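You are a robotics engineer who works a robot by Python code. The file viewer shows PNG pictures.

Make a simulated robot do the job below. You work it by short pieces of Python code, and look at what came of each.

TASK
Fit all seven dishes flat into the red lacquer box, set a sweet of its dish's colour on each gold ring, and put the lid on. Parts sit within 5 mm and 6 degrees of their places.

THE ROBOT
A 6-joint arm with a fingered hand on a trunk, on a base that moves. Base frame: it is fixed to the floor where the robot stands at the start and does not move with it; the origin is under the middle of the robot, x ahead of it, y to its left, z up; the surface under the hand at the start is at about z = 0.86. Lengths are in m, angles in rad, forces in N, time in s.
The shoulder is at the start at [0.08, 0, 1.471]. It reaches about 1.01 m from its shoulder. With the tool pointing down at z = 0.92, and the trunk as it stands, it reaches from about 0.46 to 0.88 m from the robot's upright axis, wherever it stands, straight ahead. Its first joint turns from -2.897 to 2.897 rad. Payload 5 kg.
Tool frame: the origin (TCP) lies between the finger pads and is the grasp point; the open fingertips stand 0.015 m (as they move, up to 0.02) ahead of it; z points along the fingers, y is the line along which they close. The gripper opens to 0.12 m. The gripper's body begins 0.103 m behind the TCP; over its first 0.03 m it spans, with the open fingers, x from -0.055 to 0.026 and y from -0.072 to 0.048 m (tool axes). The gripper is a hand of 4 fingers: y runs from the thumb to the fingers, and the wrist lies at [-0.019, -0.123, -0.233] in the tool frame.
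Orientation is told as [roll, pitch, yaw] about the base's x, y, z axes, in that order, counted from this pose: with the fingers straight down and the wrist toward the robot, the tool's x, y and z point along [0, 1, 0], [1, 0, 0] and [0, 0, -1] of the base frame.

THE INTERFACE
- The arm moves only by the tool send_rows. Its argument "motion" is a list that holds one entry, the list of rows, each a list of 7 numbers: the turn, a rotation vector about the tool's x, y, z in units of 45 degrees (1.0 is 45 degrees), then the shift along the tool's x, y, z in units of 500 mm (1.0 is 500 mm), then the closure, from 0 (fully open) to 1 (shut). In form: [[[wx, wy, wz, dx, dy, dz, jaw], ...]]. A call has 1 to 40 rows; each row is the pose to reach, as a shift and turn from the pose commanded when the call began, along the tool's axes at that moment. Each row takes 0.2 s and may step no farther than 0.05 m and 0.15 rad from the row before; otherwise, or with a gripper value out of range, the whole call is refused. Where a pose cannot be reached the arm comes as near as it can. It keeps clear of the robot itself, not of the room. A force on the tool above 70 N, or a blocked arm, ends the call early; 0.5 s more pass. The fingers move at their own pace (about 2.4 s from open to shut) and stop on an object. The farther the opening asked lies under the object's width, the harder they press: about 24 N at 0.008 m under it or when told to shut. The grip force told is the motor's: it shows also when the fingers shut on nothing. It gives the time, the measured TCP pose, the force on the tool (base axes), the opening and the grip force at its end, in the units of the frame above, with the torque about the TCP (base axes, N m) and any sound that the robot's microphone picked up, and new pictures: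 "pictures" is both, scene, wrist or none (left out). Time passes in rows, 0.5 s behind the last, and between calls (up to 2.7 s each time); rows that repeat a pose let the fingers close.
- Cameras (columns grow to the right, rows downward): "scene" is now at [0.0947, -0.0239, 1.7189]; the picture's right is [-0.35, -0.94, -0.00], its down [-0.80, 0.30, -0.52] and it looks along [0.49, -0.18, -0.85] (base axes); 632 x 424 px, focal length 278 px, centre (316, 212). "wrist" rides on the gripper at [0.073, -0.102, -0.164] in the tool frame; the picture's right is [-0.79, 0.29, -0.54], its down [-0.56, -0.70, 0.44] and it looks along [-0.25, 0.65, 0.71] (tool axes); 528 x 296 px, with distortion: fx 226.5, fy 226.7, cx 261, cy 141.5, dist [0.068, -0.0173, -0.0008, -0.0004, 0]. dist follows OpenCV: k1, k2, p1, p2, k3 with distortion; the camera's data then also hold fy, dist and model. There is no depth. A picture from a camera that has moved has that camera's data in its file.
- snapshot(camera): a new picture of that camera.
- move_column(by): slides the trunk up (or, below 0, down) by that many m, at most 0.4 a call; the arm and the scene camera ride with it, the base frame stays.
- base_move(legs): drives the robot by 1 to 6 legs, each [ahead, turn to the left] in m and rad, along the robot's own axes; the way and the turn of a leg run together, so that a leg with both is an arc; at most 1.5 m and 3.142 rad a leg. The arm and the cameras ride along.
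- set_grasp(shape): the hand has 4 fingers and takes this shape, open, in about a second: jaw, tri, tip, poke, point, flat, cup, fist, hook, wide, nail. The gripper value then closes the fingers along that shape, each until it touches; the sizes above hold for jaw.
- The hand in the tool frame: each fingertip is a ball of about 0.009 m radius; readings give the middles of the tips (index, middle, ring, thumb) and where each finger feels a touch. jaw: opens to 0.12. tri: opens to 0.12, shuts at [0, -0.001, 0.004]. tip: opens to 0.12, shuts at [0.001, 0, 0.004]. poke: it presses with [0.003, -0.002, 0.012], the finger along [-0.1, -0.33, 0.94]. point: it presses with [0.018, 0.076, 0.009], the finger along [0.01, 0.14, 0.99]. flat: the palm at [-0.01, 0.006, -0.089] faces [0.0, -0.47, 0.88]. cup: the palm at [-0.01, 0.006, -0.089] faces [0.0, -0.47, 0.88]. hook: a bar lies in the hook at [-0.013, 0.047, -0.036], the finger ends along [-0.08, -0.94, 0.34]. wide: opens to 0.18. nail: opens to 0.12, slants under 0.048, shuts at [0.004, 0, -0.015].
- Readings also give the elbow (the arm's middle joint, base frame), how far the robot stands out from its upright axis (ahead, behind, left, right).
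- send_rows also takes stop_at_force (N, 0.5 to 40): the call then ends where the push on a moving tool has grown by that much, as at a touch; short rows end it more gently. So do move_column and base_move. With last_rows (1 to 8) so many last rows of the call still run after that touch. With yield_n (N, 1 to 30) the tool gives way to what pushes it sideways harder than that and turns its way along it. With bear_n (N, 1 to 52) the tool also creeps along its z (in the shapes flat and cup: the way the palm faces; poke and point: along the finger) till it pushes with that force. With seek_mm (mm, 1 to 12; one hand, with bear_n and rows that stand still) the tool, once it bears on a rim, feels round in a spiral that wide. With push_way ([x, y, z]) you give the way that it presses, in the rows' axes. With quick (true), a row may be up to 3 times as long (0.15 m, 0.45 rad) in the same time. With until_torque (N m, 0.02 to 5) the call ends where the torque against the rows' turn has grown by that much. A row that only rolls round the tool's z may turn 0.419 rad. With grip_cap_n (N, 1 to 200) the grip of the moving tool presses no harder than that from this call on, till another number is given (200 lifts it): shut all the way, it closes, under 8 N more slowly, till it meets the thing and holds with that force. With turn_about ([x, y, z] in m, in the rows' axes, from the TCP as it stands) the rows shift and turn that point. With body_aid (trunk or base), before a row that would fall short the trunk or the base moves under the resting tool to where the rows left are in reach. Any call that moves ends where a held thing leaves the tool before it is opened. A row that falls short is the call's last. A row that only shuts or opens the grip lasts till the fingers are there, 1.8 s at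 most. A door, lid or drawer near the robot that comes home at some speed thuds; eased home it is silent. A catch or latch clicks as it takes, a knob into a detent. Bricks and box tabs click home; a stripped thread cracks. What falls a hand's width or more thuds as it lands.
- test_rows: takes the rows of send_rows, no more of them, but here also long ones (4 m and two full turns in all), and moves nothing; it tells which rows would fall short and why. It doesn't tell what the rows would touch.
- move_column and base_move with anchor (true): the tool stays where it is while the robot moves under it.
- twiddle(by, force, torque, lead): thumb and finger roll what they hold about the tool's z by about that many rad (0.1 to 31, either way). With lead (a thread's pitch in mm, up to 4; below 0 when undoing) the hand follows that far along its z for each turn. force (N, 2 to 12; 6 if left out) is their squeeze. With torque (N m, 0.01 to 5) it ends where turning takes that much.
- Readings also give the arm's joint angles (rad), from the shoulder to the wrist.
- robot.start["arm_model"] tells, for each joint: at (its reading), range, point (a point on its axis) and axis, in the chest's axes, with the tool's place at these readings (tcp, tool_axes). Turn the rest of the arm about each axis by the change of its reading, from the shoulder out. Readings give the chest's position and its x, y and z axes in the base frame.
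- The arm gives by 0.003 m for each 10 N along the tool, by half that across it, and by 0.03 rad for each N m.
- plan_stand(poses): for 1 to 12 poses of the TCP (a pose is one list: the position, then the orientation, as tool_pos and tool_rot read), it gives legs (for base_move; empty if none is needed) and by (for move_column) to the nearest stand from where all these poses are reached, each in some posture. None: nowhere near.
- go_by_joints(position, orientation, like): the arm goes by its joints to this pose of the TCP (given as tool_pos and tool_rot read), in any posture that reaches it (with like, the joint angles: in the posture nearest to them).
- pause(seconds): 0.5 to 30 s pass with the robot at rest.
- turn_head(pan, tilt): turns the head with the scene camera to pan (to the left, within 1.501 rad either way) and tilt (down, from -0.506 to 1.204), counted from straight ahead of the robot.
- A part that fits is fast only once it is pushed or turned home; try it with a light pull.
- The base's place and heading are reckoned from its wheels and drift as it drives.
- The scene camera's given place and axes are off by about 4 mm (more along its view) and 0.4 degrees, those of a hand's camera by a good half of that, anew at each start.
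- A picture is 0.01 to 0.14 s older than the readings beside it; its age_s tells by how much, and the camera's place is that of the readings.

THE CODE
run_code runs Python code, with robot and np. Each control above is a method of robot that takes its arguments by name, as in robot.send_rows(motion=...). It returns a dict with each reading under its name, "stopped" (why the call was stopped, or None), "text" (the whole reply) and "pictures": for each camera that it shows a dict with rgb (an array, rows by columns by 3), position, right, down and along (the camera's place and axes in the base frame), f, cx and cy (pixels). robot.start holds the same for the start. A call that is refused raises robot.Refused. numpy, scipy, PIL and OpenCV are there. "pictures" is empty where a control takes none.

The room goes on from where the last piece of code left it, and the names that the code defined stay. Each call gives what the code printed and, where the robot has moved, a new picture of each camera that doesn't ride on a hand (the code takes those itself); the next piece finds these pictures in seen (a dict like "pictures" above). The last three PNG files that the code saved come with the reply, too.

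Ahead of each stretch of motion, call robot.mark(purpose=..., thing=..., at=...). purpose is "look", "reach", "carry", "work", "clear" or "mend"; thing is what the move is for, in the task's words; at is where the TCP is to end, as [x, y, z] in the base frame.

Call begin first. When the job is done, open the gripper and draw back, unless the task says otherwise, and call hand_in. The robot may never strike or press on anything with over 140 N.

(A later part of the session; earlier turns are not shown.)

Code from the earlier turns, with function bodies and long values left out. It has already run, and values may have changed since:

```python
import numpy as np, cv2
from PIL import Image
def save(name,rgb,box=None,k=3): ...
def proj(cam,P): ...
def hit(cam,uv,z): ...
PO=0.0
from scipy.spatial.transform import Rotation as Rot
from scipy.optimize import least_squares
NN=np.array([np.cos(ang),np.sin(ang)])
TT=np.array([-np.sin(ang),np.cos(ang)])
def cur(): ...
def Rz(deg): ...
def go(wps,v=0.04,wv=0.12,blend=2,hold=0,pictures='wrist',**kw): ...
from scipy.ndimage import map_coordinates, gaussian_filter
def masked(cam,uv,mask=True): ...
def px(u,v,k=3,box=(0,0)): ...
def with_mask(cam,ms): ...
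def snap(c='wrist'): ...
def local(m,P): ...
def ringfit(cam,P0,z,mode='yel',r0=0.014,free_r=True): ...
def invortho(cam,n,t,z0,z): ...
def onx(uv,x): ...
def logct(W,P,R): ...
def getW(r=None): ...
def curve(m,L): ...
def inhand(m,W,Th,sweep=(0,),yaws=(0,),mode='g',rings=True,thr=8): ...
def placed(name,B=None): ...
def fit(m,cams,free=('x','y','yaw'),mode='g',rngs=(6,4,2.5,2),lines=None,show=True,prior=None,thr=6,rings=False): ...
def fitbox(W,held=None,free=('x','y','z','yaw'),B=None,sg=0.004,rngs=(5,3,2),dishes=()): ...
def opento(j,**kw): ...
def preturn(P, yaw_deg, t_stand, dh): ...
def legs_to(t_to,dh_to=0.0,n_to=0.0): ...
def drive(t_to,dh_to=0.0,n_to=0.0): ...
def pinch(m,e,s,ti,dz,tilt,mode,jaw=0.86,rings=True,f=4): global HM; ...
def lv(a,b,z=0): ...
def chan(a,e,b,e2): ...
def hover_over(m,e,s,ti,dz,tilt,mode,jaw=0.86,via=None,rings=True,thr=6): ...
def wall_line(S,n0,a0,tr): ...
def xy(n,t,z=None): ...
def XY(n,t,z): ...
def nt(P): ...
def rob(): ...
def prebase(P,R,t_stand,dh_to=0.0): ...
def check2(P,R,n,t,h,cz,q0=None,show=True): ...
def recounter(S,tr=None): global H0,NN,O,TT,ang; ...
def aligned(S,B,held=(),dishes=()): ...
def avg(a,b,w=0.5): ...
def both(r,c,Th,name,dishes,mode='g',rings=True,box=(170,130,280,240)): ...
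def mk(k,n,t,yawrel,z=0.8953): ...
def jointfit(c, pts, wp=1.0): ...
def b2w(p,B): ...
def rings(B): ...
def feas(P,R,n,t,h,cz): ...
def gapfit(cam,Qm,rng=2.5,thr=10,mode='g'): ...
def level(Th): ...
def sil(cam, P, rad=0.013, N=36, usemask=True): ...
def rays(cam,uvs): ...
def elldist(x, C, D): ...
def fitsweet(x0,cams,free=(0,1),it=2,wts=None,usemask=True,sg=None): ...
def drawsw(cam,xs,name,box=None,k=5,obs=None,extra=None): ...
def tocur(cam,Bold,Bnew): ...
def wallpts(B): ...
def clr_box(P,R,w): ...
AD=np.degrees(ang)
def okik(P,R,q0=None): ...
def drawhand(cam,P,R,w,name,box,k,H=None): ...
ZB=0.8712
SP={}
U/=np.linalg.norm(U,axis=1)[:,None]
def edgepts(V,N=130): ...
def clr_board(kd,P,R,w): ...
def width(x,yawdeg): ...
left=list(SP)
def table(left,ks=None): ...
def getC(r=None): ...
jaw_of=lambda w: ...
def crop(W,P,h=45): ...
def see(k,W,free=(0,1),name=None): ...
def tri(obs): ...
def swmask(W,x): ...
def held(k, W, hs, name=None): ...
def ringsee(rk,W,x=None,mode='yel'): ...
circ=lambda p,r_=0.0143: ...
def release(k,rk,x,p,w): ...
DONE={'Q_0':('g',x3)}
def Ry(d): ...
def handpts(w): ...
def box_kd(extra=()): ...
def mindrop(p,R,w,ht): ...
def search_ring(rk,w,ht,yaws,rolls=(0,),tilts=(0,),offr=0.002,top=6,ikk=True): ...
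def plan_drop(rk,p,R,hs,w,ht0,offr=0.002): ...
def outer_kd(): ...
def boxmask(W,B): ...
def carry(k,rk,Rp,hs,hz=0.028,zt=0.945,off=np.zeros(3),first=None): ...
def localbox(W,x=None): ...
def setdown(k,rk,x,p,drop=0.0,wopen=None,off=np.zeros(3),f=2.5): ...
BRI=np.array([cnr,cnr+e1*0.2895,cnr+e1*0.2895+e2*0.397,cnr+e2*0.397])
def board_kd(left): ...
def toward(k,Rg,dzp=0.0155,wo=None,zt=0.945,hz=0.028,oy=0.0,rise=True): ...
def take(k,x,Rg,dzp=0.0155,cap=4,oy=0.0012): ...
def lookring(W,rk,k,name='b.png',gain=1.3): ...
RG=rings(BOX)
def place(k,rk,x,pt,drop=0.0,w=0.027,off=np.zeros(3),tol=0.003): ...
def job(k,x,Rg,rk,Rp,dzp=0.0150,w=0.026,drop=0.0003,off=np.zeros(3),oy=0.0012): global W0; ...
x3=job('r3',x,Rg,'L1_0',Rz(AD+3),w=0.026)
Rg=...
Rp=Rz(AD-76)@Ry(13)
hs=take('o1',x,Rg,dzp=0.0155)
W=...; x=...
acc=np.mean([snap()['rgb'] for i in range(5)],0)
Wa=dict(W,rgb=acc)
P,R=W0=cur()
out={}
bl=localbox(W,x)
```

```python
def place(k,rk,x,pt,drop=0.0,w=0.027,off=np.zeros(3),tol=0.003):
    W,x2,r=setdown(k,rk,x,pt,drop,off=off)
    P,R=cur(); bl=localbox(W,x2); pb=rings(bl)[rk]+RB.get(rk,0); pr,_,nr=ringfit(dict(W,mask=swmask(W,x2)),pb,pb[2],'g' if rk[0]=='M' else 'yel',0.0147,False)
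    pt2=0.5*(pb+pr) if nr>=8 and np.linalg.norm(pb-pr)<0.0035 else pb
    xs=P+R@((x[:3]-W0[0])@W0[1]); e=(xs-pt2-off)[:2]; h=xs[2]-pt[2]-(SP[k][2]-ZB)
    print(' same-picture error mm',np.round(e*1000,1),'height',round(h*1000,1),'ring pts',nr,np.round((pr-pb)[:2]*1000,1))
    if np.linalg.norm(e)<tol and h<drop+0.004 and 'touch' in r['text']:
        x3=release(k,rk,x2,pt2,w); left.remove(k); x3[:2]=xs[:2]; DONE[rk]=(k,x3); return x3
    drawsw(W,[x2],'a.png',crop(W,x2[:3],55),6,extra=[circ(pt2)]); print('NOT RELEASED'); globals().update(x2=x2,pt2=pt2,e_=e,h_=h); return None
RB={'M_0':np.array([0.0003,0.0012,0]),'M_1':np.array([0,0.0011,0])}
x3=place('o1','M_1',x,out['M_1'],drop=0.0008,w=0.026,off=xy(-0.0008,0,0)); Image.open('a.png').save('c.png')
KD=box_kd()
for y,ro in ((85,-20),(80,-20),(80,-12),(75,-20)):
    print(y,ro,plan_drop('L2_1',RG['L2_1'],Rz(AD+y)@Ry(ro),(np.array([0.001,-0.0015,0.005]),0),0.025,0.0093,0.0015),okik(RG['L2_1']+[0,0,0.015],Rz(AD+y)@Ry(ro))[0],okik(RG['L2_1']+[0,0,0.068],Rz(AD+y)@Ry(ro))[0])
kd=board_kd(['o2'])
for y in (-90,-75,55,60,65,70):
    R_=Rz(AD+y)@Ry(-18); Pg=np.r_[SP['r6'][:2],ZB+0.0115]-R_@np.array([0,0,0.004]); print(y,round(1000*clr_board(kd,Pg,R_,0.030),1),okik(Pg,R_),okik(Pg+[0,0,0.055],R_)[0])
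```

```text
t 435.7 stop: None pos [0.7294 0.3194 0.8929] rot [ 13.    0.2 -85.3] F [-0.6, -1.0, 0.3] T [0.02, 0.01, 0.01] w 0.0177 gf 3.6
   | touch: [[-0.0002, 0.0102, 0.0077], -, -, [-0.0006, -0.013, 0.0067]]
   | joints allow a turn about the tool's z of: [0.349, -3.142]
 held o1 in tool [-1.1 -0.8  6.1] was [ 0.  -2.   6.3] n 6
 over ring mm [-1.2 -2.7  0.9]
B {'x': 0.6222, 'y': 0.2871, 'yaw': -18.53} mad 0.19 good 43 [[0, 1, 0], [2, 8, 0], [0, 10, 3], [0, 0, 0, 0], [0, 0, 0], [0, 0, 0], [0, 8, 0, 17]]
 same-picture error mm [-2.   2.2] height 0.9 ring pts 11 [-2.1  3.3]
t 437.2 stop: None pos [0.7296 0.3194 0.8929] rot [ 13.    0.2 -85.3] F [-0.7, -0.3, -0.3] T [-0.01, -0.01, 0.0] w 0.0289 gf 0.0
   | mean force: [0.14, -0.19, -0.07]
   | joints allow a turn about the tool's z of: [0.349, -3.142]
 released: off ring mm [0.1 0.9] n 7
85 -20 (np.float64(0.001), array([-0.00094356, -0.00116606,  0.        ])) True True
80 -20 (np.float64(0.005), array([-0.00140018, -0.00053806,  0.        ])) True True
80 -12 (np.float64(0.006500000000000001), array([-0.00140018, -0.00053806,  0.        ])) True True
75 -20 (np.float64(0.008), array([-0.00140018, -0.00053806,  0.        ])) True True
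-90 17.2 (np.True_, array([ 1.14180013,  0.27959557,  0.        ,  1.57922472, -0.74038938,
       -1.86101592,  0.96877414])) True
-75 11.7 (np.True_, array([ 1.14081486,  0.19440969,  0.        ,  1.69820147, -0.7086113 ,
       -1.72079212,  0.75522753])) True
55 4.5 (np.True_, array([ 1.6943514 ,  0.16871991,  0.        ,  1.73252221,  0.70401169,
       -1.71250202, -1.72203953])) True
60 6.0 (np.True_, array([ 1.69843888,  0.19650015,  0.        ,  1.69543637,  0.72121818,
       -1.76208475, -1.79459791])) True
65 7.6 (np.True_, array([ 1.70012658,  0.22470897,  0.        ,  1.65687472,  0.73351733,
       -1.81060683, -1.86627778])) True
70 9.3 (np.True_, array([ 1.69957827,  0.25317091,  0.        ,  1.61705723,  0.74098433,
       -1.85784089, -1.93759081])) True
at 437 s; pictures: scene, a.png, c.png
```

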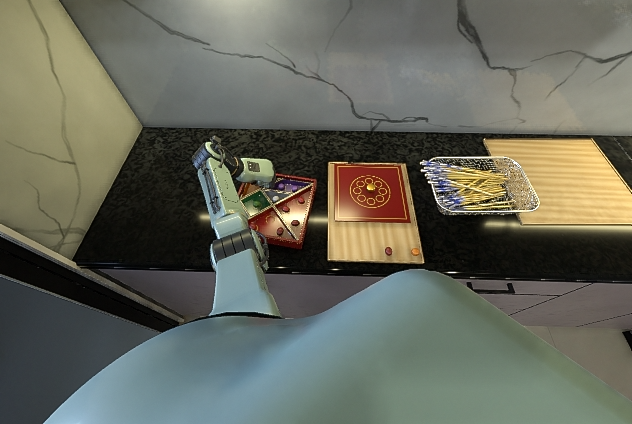

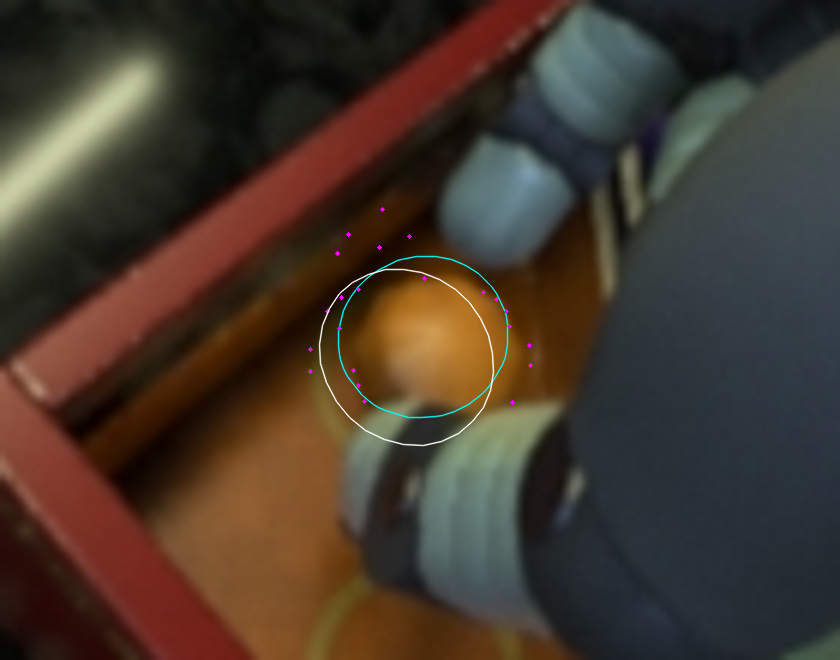

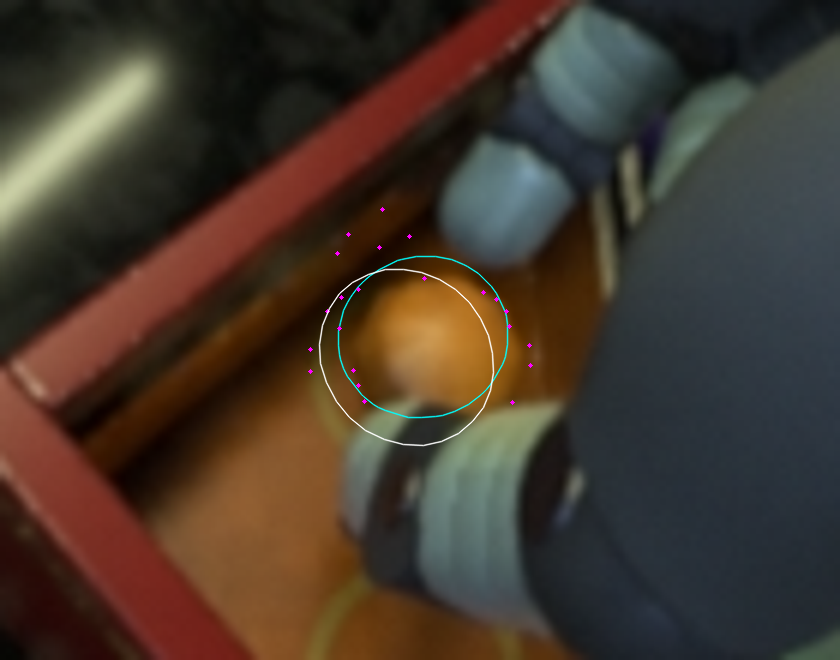

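```python
Rg=Rz(AD-22); W,x,n,r=toward('o2',Rg,wo=0.029,oy=0.002)
drawsw(W,[x],'a.png',crop(W,x[:3],70),6,extra=[edgepts(BRI,40)[20:50]])
save('s.png',r['pictures']['scene']['rgb'],(215,160,325,255),9)
```

```text
clearance mm -0.4 ik True True
t 441.3 stop: None pos [ 0.3966 -0.1493  0.9145] rot [  0.2  -0.2 -30.9] F [0.5, -0.1, 0.2] T [0.01, -0.03, 0.03] w 0.0313 gf 0.0
   | joints allow a turn about the tool's z of: [1.92, -1.571]
o2 moved mm [-0.7  2.7  0. ] abc [13.5 12.   9. ] yaw 108 n 21 in tool [ 1.7 -6.7 34. ]
at 441 s; pictures: scene, b.png, a.png, s.png
```

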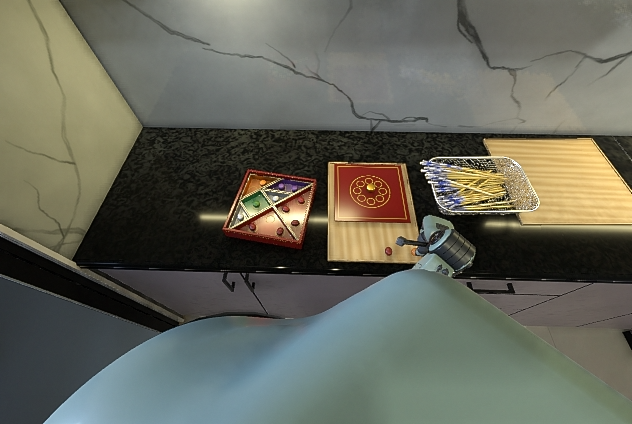

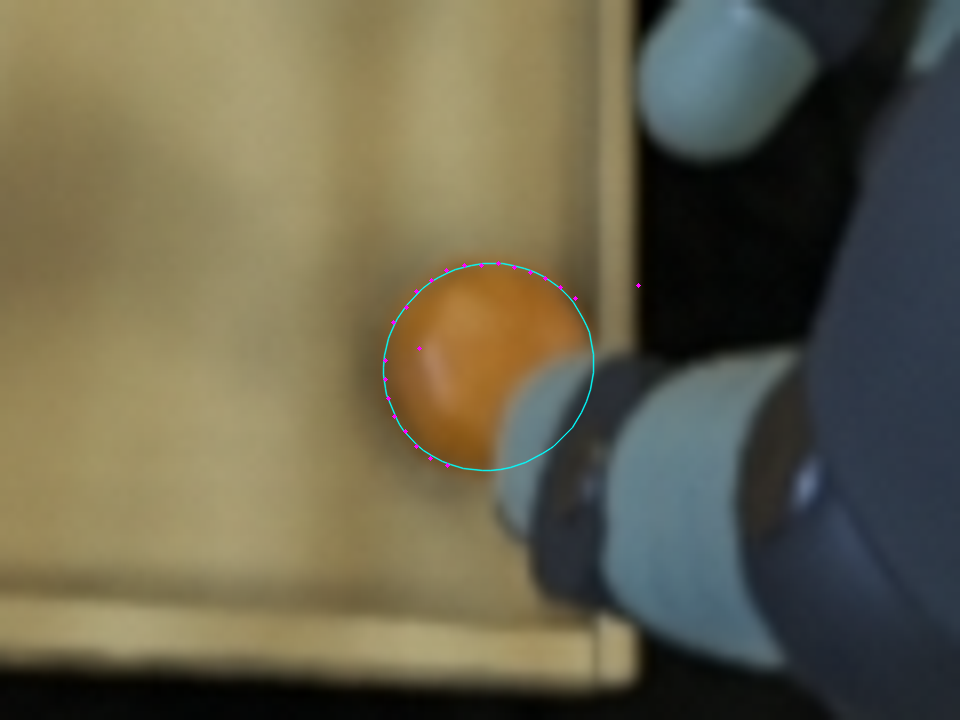

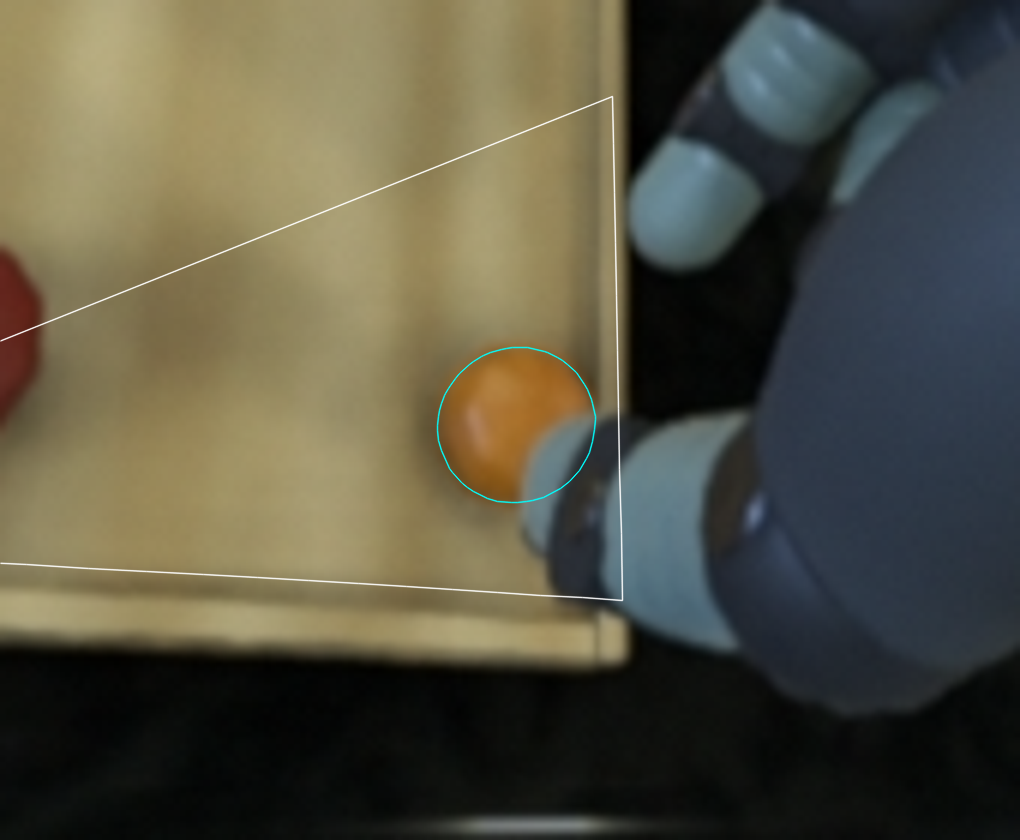

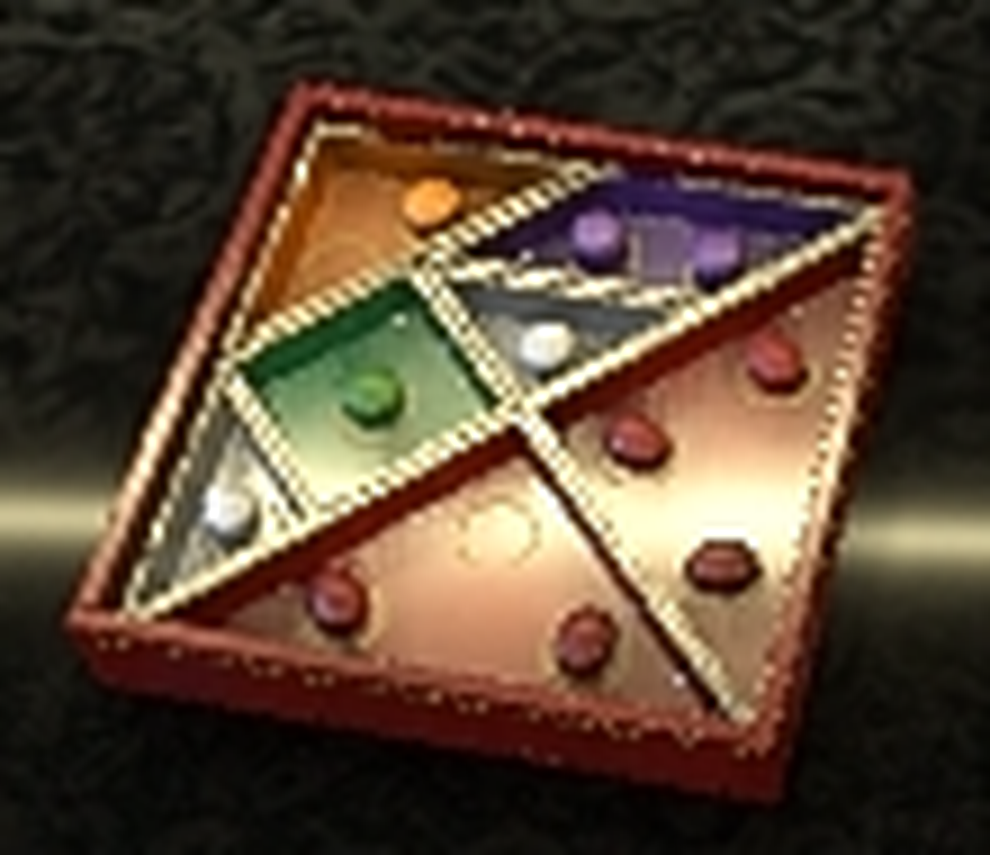

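```python
hs=take('o2',x,Rg,dzp=0.0158,oy=0.0015)
if hs is not None:
    KD=box_kd()
    for y in (-35,-30,-25,-20): print(y,plan_drop('M_0',RG['M_0']+RB['M_0'],Rz(AD+y),hs,0.026,0.0093,0.0015))
    W,x,p,p2=carry('o2','M_0',Rz(AD-28),hs,off=RB['M_0']); WM0=W
    acc=np.mean([snap()['rgb'] for i in range(5)],0); Wa=dict(W,rgb=acc); P,R=W0=cur(); x[:3]=P+R@(hs[0]+[0,0.0007,0]); Wa['mask']=swmask(W,x); WM0=Wa
    pr,rr,nr=ringfit(Wa,RG['M_0']+RB['M_0'],RG['M_0'][2],'g',0.0147,False); print(np.round((pr-RG['M_0'])*1000,1),nr)
    bl=localbox(W,x); print(np.round((rings(bl)['M_0']+RB['M_0']-RG['M_0'])*1000,1))
    drawsw(Wa,[x],'a.png',(170,110,320,260),7,extra=[circ(pr)])
```

```text
t 442.9 stop: None pos [ 0.3913 -0.1447  0.886 ] rot [ -0.2   0.2 -30.9] F [-0.7, -0.3, -0.2] T [-0.01, -0.04, -0.02] w 0.0313 gf 0.1
   | joints allow a turn about the tool's z of: [2.094, -1.745]
o2 moved mm [-1.1  1.7  0. ] abc [13.5 12.   9. ] yaw 108 n 13 in tool [ 1.5 -1.4  5.5]
t 444.0 stop: None pos [ 0.3914 -0.1448  0.8864] rot [ -0.2   0.2 -30.9] F [0.4, -0.7, -0.2] T [0.01, 0.02, 0.01] w 0.0203 gf 3.8
   | mean force: [-0.03, 0.02, 0.4]
   | touch: [[0.002, 0.0102, 0.0066], -, -, [0.0, -0.0118, 0.0062]]
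   | joints allow a turn about the tool's z of: [2.094, -1.745]
[[0.001, 0.0172, 0.0043], [-0.0106, -0.0044, -0.0577], [-0.0333, -0.0087, -0.0689], [-0.0003, -0.0201, 0.0021]]
o2 moved mm [ 0.2 -0.2  0. ] abc [13.5 12.   9. ] yaw 111 n 15 in tool [ 1.4 -1.3  5.9]
-35 (np.float64(0.0035), array([-0.00116606,  0.00094356,  0.        ]))
-30 (np.float64(0.0), array([0.00094356, 0.00116606, 0.        ]))
-25 (np.float64(0.0), array([0., 0., 0.]))
-20 (np.float64(0.0), array([ 0.00058303, -0.00047178,  0.        ]))
t 448.8 stop: None pos [0.7126 0.3588 0.921 ] rot [  0.1  -0.2 -36.7] F [0.0, -0.8, 0.5] T [0.03, 0.0, 0.02] w 0.0191 gf 4.1
   | touch: [[0.0015, 0.0109, 0.0069], -, -, [0.0012, -0.0117, 0.0056]]
   | joints allow a turn about the tool's z of: [0.873, -2.094]
 held o2 in tool [ 2.1 -1.5  5.9] was [ 1.4 -1.3  5.9] n 19
 ring M_0 own fit mm [-5.2 -1.3] n 4 | dish fit [0.1 0.6] n 12
[-2.5 -1.9  0. ] 12
B {'x': 0.6202, 'y': 0.2902, 'yaw': -18.71} mad 0.30 good 58 [[14, 0, 10], [0, 0, 0], [6, 5, 4], [0, 0, 0, 0], [0, 0, 0], [9, 24, 0], [9, 12, 2, 1]]
[0.6 1.6 0. ]
at 449 s; pictures: scene, b.png, a.png
```

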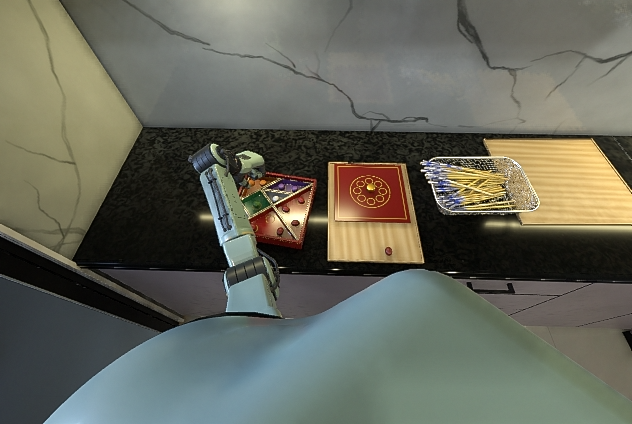

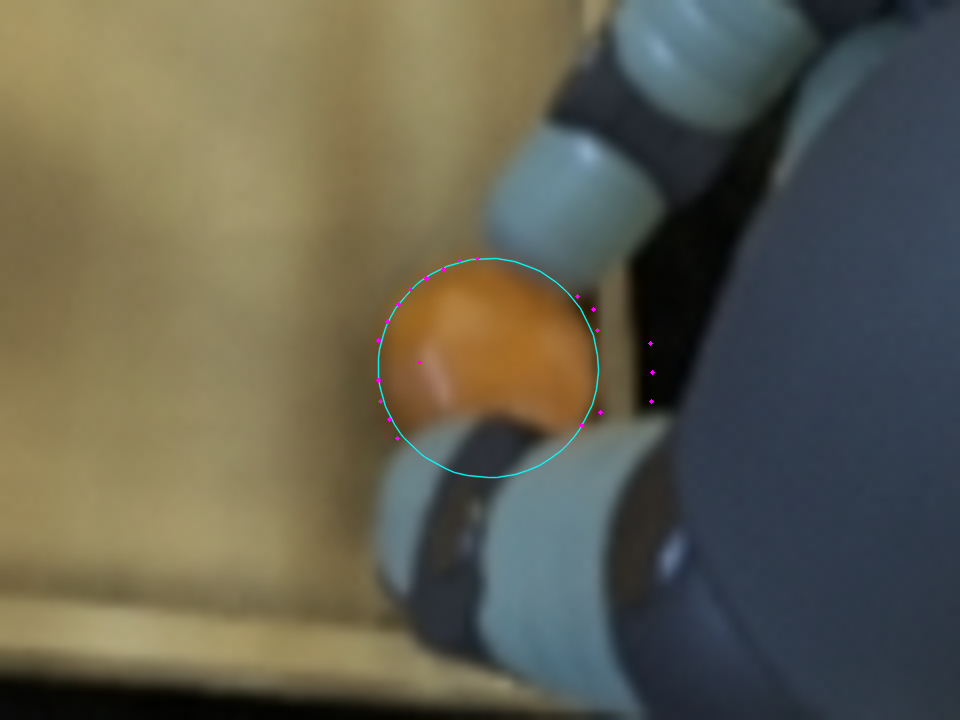

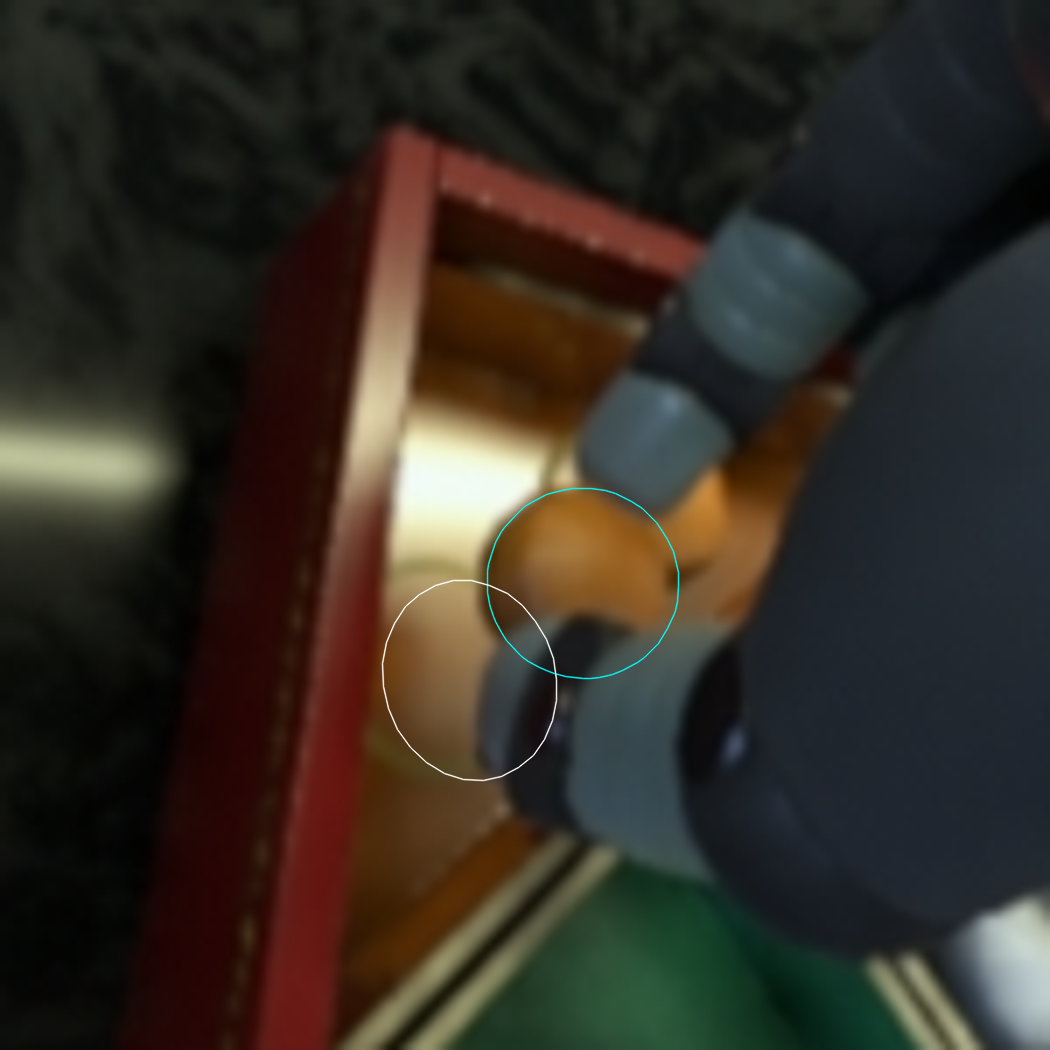

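```python
Q_=np.array([hit(W,np.array(px(u,v,7,(170,110)))+PO,RG['M_0'][2]) for u,v in [(400,573),(432,566),(465,571),(375,742),(403,764),(430,773)]])
s_=least_squares(lambda c:np.linalg.norm(Q_[:,:2]-c,axis=1)-0.0147,RG['M_0'][:2]); pm=np.r_[s_.x,RG['M_0'][2]]; print(np.round((pm-RG['M_0'])*1000,1),np.round(s_.fun*1000,1))
pb=rings(bl)['M_0']+RB['M_0']; pt=0.5*(pm+pb)
drawsw(Wa,[x],'a.png',(200,160,290,240),10,extra=[circ(pt,0.0147)])
```

```text
[-0.4  3.   0. ] [-0.1  0.   0.4  0.1  0.1  0.1]
at 449 s; pictures: a.png
```

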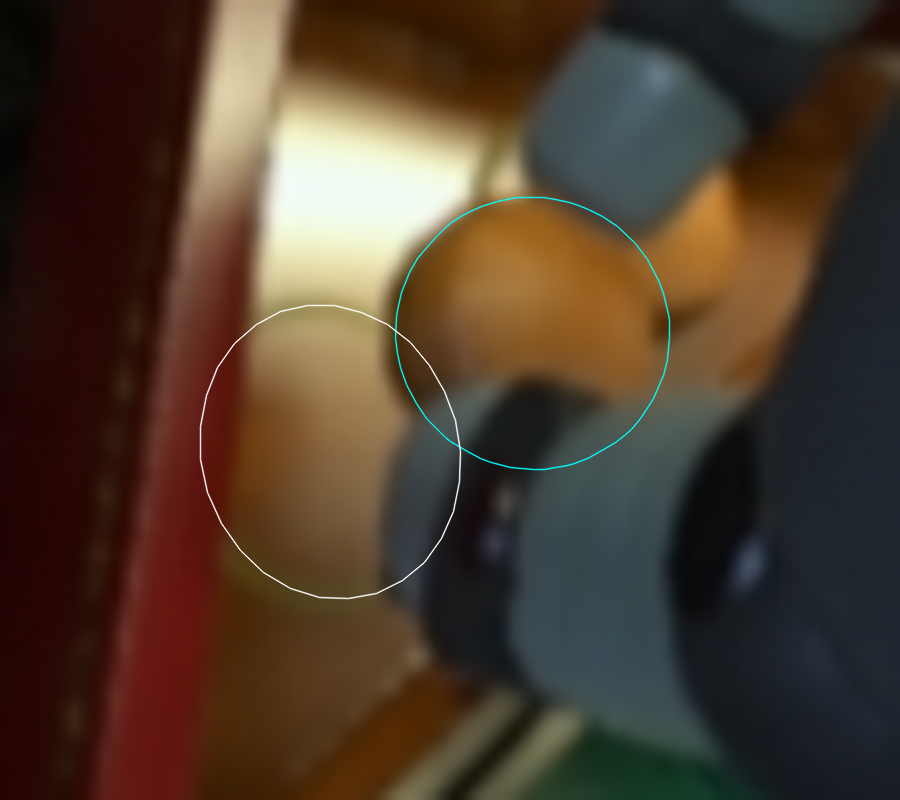

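```python
x[:3]=P+R@(hs[0]+[0.0005,0,0]); RB['M_0']=np.array([-0.0004,0.0022,0])
x3=place('o2','M_0',x,0.7*pm+0.3*pb,drop=0.0005,w=0.0265,tol=0.0035); Image.open('a.png').save('c.png')
if x3 is not None:
    P,R=cur()
    robot.mark(purpose='reach',thing='red sweet',at=[float(v) for v in SP['r6'][:3]])
    r=go([(np.r_[P[:2],0.922],R,None,0.018),(np.r_[(P+xy(-0.035,-0.055,0))[:2],0.955],Rz(AD-10)@Ry(-3),jaw_of(0.03),0.04)],blend=1)
    W=getC(r); acc=np.mean([snap()['rgb'] for i in range(6)],0); WV1=dict(W,rgb=acc)
    save('w.png',np.clip(acc*1.25,0,255),(60,80,340,296),4)
```

```text
t 450.4 stop: None pos [0.7117 0.3585 0.8924] rot [  0.1  -0.2 -36.7] F [0.8, -0.1, 0.5] T [0.0, 0.0, 0.03] w 0.0191 gf 4.4
   | touch: [[0.002, 0.0117, 0.0066], -, -, [0.0015, -0.0118, 0.0054]]
   | joints allow a turn about the tool's z of: [0.698, -2.094]
 held o2 in tool [ 2.7 -1.2  5.9] was [ 1.9 -1.3  5.9] n 8
 over ring mm [0.3 0.1 0.7]
B {'x': 0.6201, 'y': 0.2892, 'yaw': -18.67} mad 0.54 good 47 [[16, 0, 4], [0, 0, 0], [2, 5, 0], [2, 5, 0, 0], [0, 0, 0], [11, 24, 3], [11, 9, 2, 1]]
 same-picture error mm [-0.1  0.4] height 0.7 ring pts 5 [-0.5  2. ]
t 451.9 stop: None pos [0.712  0.3578 0.8909] rot [  0.1  -0.2 -36.7] F [0.5, 0.3, -0.2] T [-0.01, 0.03, -0.01] w 0.0262 gf 0.0
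   | mean force: [-0.06, -0.08, 0.36]
   | joints allow a turn about the tool's z of: [0.698, -2.094]
 released: off ring mm [ 4.3 -1.4] n 9
t 453.6 stop: None pos [0.6689 0.3111 0.9563] rot [ -3.3  -0.2 -19. ] F [0.0, -0.3, -0.2] T [-0.02, -0.03, 0.0] w 0.0292 gf 0.0
   | joints allow a turn about the tool's z of: [1.745, -2.269]
at 454 s; pictures: scene, a.png, c.png, w.png
```

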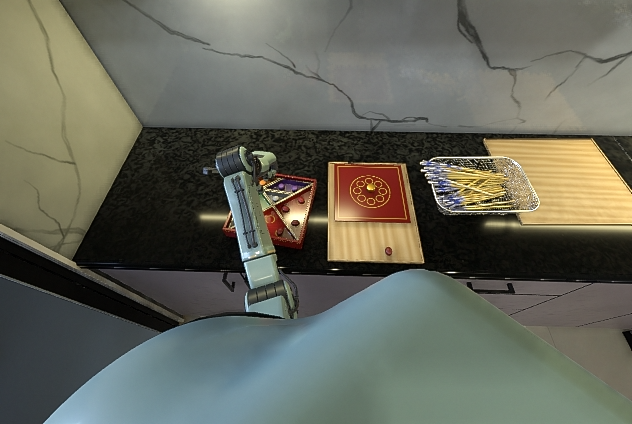

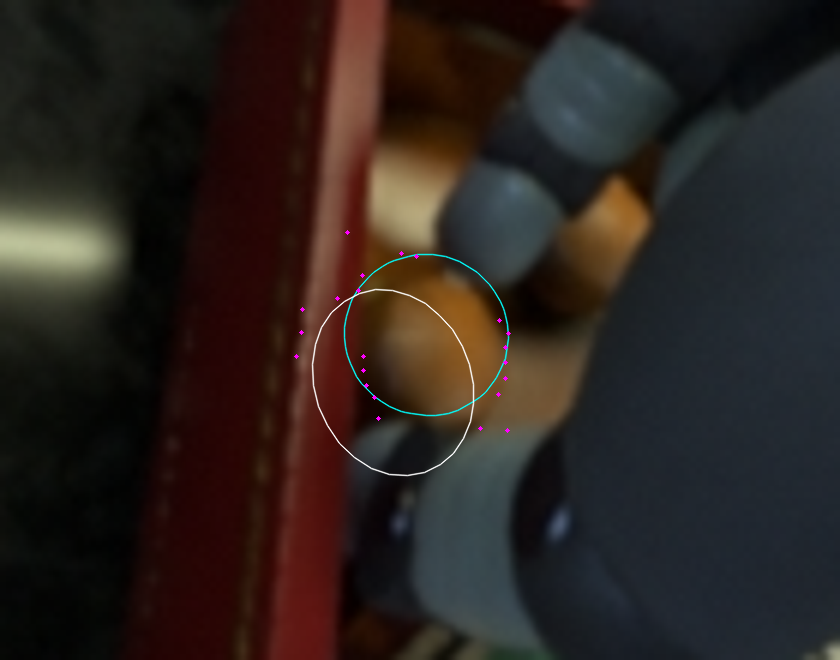

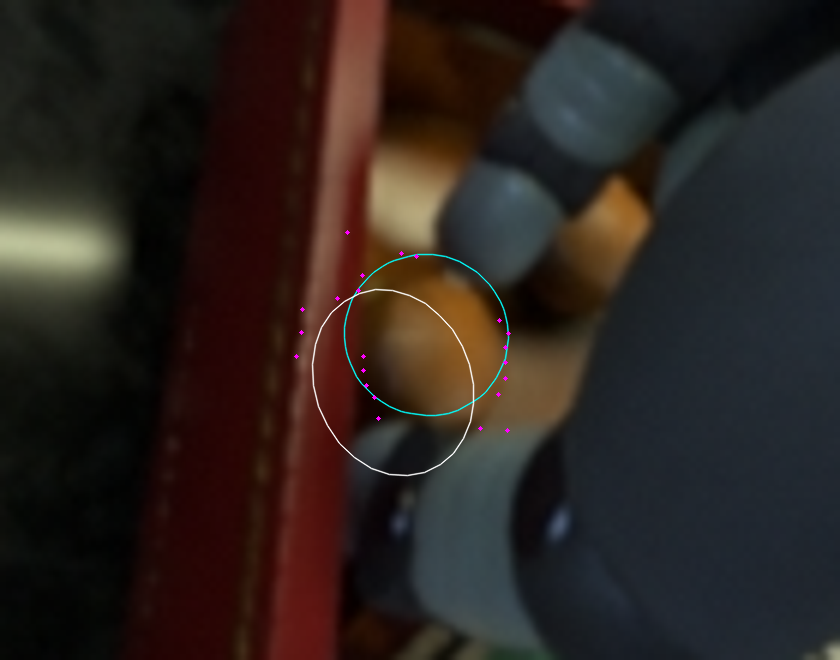

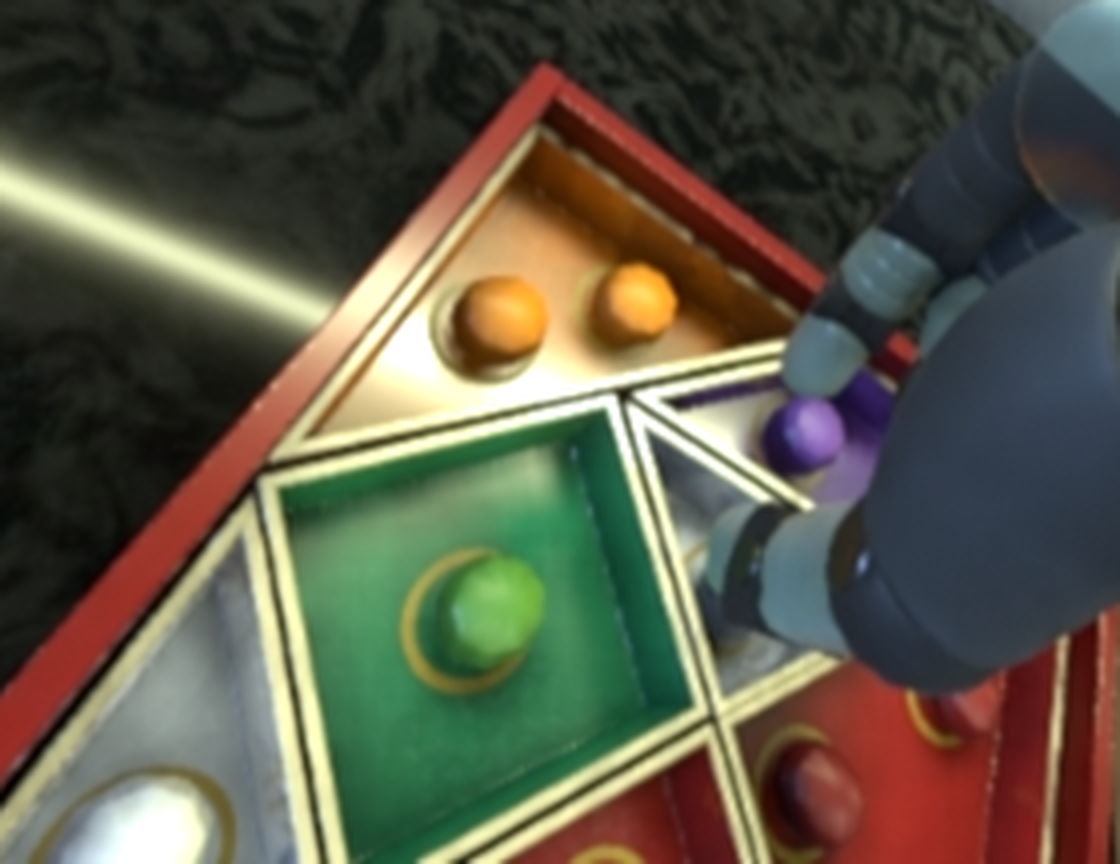

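```python
def sil2(cam,x,N=40,band=0.004):
    im=np.asarray(cam['rgb']).astype(float); s=im.sum(2)+30; F=np.stack([(im[...,0]-im[...,1])/s*2,(im[...,1]-im[...,2])/s*2,np.log(s)*0.35],-1)
    uv0=proj(cam,(U*x[3:6])@Rot.from_euler('z',x[6]).as_matrix().T+x[:3]); hull=cv2.convexHull(uv0.astype(np.float32))[:,0]; c=proj(cam,x[:3])
    a_=np.arctan2(*(hull-c).T[::-1]); o=a_.argsort(); out=[]; pp=cam['f']/np.linalg.norm(x[:3]-cam['position'])*band
    for th in np.linspace(-np.pi,np.pi,N,endpoint=False):
        r0=np.interp(th,a_[o],np.linalg.norm(hull-c,axis=1)[o],period=2*np.pi); rs=r0+np.linspace(-pp,pp,41); uv=c+rs[:,None]*[np.cos(th),np.sin(th)]
        if not masked(cam,uv[[0,20,40]]).all(): continue
        g=[np.stack([map_coordinates(F[...,k],[(uv[:,1]+d*np.sin(th))-PO,(uv[:,0]+d*np.cos(th))-PO],order=1,mode='nearest') for k in range(3)],-1) for d in(-.7,.7)]
        g=np.linalg.norm(g[1]-g[0],axis=1); k=g.argmax()
        if g[k]>0.03 and 0<k<40: out.append(uv[k])
    return np.array(out)
def verify(W,rks,name='v.png',gain=1.3,h=26,k=7):
    bl=localbox(W); RGl=rings(bl); tiles=[]
    for rk in rks:
        kk,xs=DONE[rk]; xi=xs.copy(); p0=RGl[rk]+RB.get(rk,0); xi[:2]=p0[:2]; xi[2]=p0[2]+0.0092
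        xm=xi.copy(); xm[3:6]-=0.001
        pr,_,nr=ringfit(dict(W,mask=swmask(W,xm)),p0,p0[2],'g' if rk[0] in 'MP' else 'yel',0.0146,False)
        if nr<8 or np.linalg.norm(pr-p0)>0.0035: pr=p0
        xi[:2]=pr[:2]; xf=xi.copy()
        for band in (0.0035,0.002):
            u=sil2(W,xf,band=band)
            if len(u)<6: break
            D=rays(W,u); s=least_squares(lambda y:np.r_[elldist(np.r_[y,xf[2:]],W['position'],D)*1000,(y-xi[:2])*100],xf[:2],loss='cauchy',f_scale=0.6,x_scale=0.001); xf[:2]=s.x
        e=(xf-xi)[:2]; print(rk,'off mm (n,t)',np.round([e@NN*1000,e@TT*1000],1),'|%.1f|'%(1000*np.linalg.norm(e)),'ring pts',nr,np.round((pr-p0)[:2]*1000,1),'outline',int((np.abs(s.fun[:-2])<1).sum()))
        u0,v0=proj(W,xi[:3]).astype(int); bx=(u0-h,v0-h,u0+h,v0+h)
        drawsw(dict(W,rgb=np.clip(W['rgb']*gain,0,255)),[xi],'t.tmp.png',bx,k,obs=[u],extra=[circ(pr,0.0146)]); t=np.array(Image.open('t.tmp.png')); cv2.putText(t,rk,(4,18),0,0.6,(255,255,255),1); tiles.append(t)
    while len(tiles)%3: tiles.append(tiles[0]*0)
    Image.fromarray(np.vstack([np.hstack(tiles[i:i+3]) for i in range(0,len(tiles),3)])).save(name)
verify(WV1,['M_0','M_1','Q_0','P_0','L1_1','S1_0'])
```

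```text
B {'x': 0.6212, 'y': 0.2895, 'yaw': -18.49} mad 0.26 good 196 [[3, 4, 7], [0, 8, 0], [20, 0, 22], [12, 0, 0, 15], [0, 21, 13], [24, 0, 11], [24, 24, 22, 19]]
M_0 off mm (n,t) [2.7 0.4] |2.7| ring pts 19 [-2.9  0.2] outline 30
M_1 off mm (n,t) [-0.5 -0.6] |0.8| ring pts 14 [-1.   0.9] outline 26
Q_0 off mm (n,t) [ 1.2 -0.9] |1.5| ring pts 24 [-0.3  0.3] outline 30
P_0 off mm (n,t) [3.2 1.5] |3.5| ring pts 15 [-2.8 -0.4] outline 19
L1_1 off mm (n,t) [-1.7  3. ] |3.5| ring pts 14 [0. 0.] outline 21
S1_0 off mm (n,t) [1.6 1.4] |2.1| ring pts 10 [-0.6  0.3] outline 17
at 454 s; pictures: t.tmp.png, v.png
```

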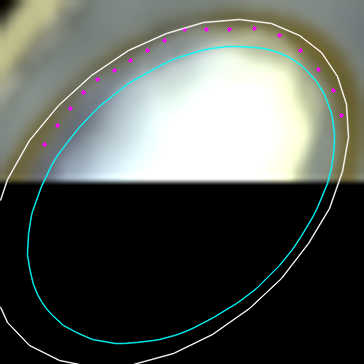

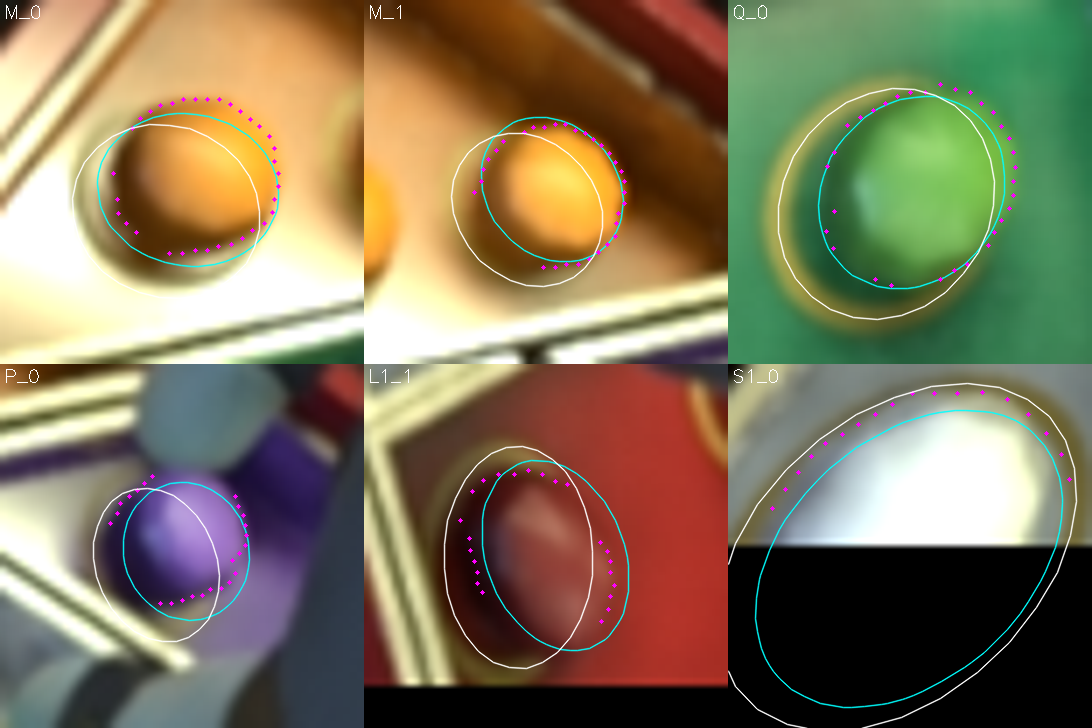

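```python
Rg=Rz(AD+68)@Ry(-20); W,x,n,r=toward('r6',Rg,wo=0.030,rise=False)
SC=[r['pictures']['scene']]+[snap('scene') for i in range(5)]
save('s.png',np.mean([s_['rgb'] for s_ in SC],0),(215,160,325,255),9)
```

```text
clearance mm 8.4 ik True True
t 456.9 stop: None pos [ 0.4014 -0.0603  0.9131] rot [-20.1  -0.2  58.9] F [-0.1, 0.6, 0.3] T [0.0, 0.05, -0.01] w 0.0292 gf 0.0
   | joints allow a turn about the tool's z of: [3.665, -0.175]
r6 moved mm [-2.  -0.6  0. ] abc [13.8 10.6  9. ] yaw 4 n 30 in tool [ 8.3  0.3 31.7]
at 457 s; pictures: scene, b.png, s.png
```

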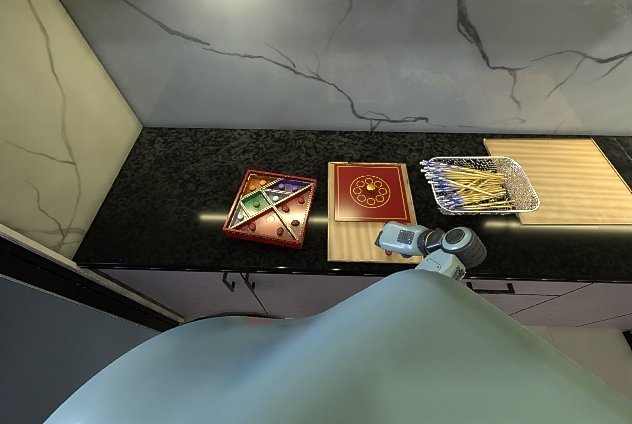

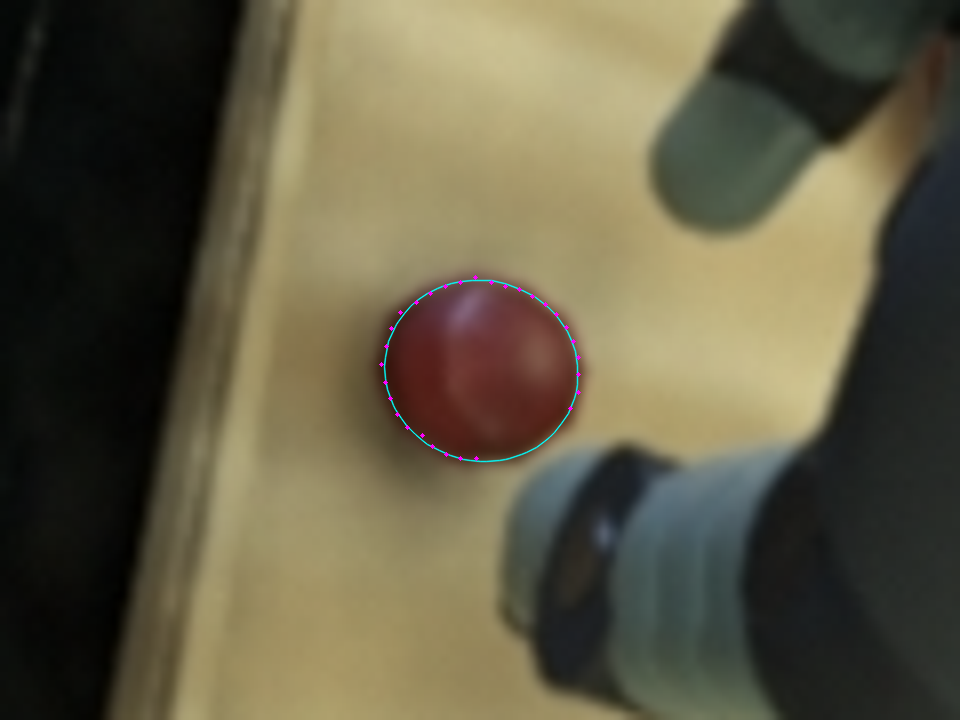

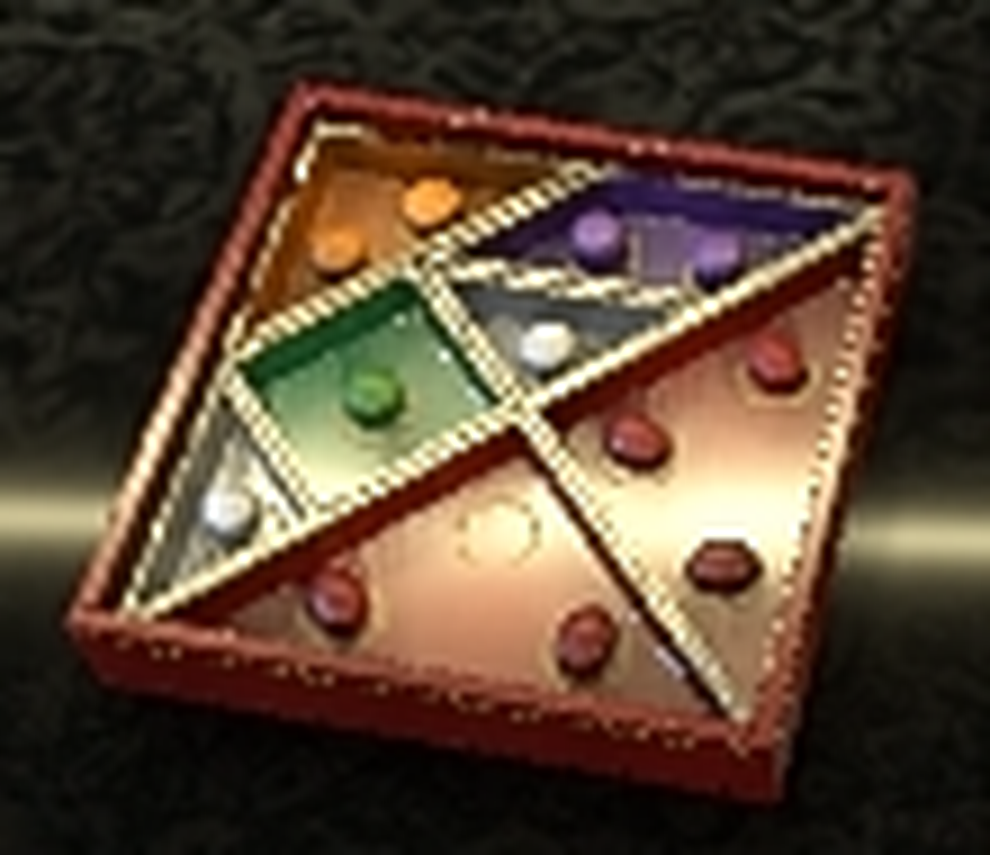

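```python
hs=take('r6',x,Rg,dzp=0.0160)
if hs is not None:
    KD=box_kd()
    for y in (82,86,90): print(y,plan_drop('L2_1',RG['L2_1'],Rz(AD+y)@Ry(-20),hs,0.025,0.0093,0.001))
    W,x,p,p2=carry('r6','L2_1',Rz(AD+87)@Ry(-20),hs)
    acc=np.mean([snap()['rgb'] for i in range(5)],0); WV2=dict(W,rgb=acc); save('w.png',np.clip(acc*1.2,0,255),None,2)
```

```text
t 458.4 stop: None pos [ 0.4057 -0.0597  0.8868] rot [-19.5   0.   59. ] F [-0.5, -0.3, -0.1] T [0.04, 0.0, 0.03] w 0.0292 gf 0.0
   | joints allow a turn about the tool's z of: [3.84, -0.349]
r6 moved mm [0.6 0.9 0. ] abc [13.8 10.6  9. ] yaw 4 n 23 in tool [ 2.4 -1.2  5.8]
t 459.7 stop: None pos [ 0.4045 -0.0608  0.8859] rot [-19.5   0.1  58.9] F [-0.7, 0.4, 1.3] T [0.0, 0.02, 0.03] w 0.0115 gf 4.4
   | mean force: [-0.13, 0.23, 0.36]
   | touch: [[0.0011, 0.0097, 0.0082], -, -, [0.001, -0.0119, 0.0071]]
   | joints allow a turn about the tool's z of: [3.84, -0.349]
[[0.0021, 0.0165, 0.0056], [-0.0118, -0.0041, -0.0615], [-0.0332, -0.0082, -0.071], [-0.0002, -0.0193, 0.0046]]
r6 moved mm [-3.1 -1.9  0. ] abc [13.8 10.6  9. ] yaw 7 n 23 in tool [ 3.2 -3.   4.6]
82 (np.float64(0.0085), array([-0.00093345, -0.0003587 ,  0.        ]))
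86 (np.float64(0.0055), array([-0.00093345, -0.0003587 ,  0.        ]))
90 (np.float64(0.0015), array([-0.00098774,  0.00015608,  0.        ]))
t 463.5 stop: None pos [0.5819 0.3069 0.9189] rot [-20.2  -0.1  78.1] F [0.4, 0.7, 0.0] T [0.0, 0.02, -0.01] w 0.0128 gf 4.1
   | touch: [[0.0014, 0.0084, 0.0079], -, -, [0.0006, -0.0126, 0.0061]]
   | joints allow a turn about the tool's z of: [3.316, -0.873]
 held r6 in tool [ 4.4 -3.5  4.2] was [ 3.2 -3.   4.6] n 12
 ring L2_1 own fit mm [-2.1  1.4] n 40 | dish fit [-0.8 -0.9] n 30
at 463 s; pictures: scene, b.png, a.png, w.png
```

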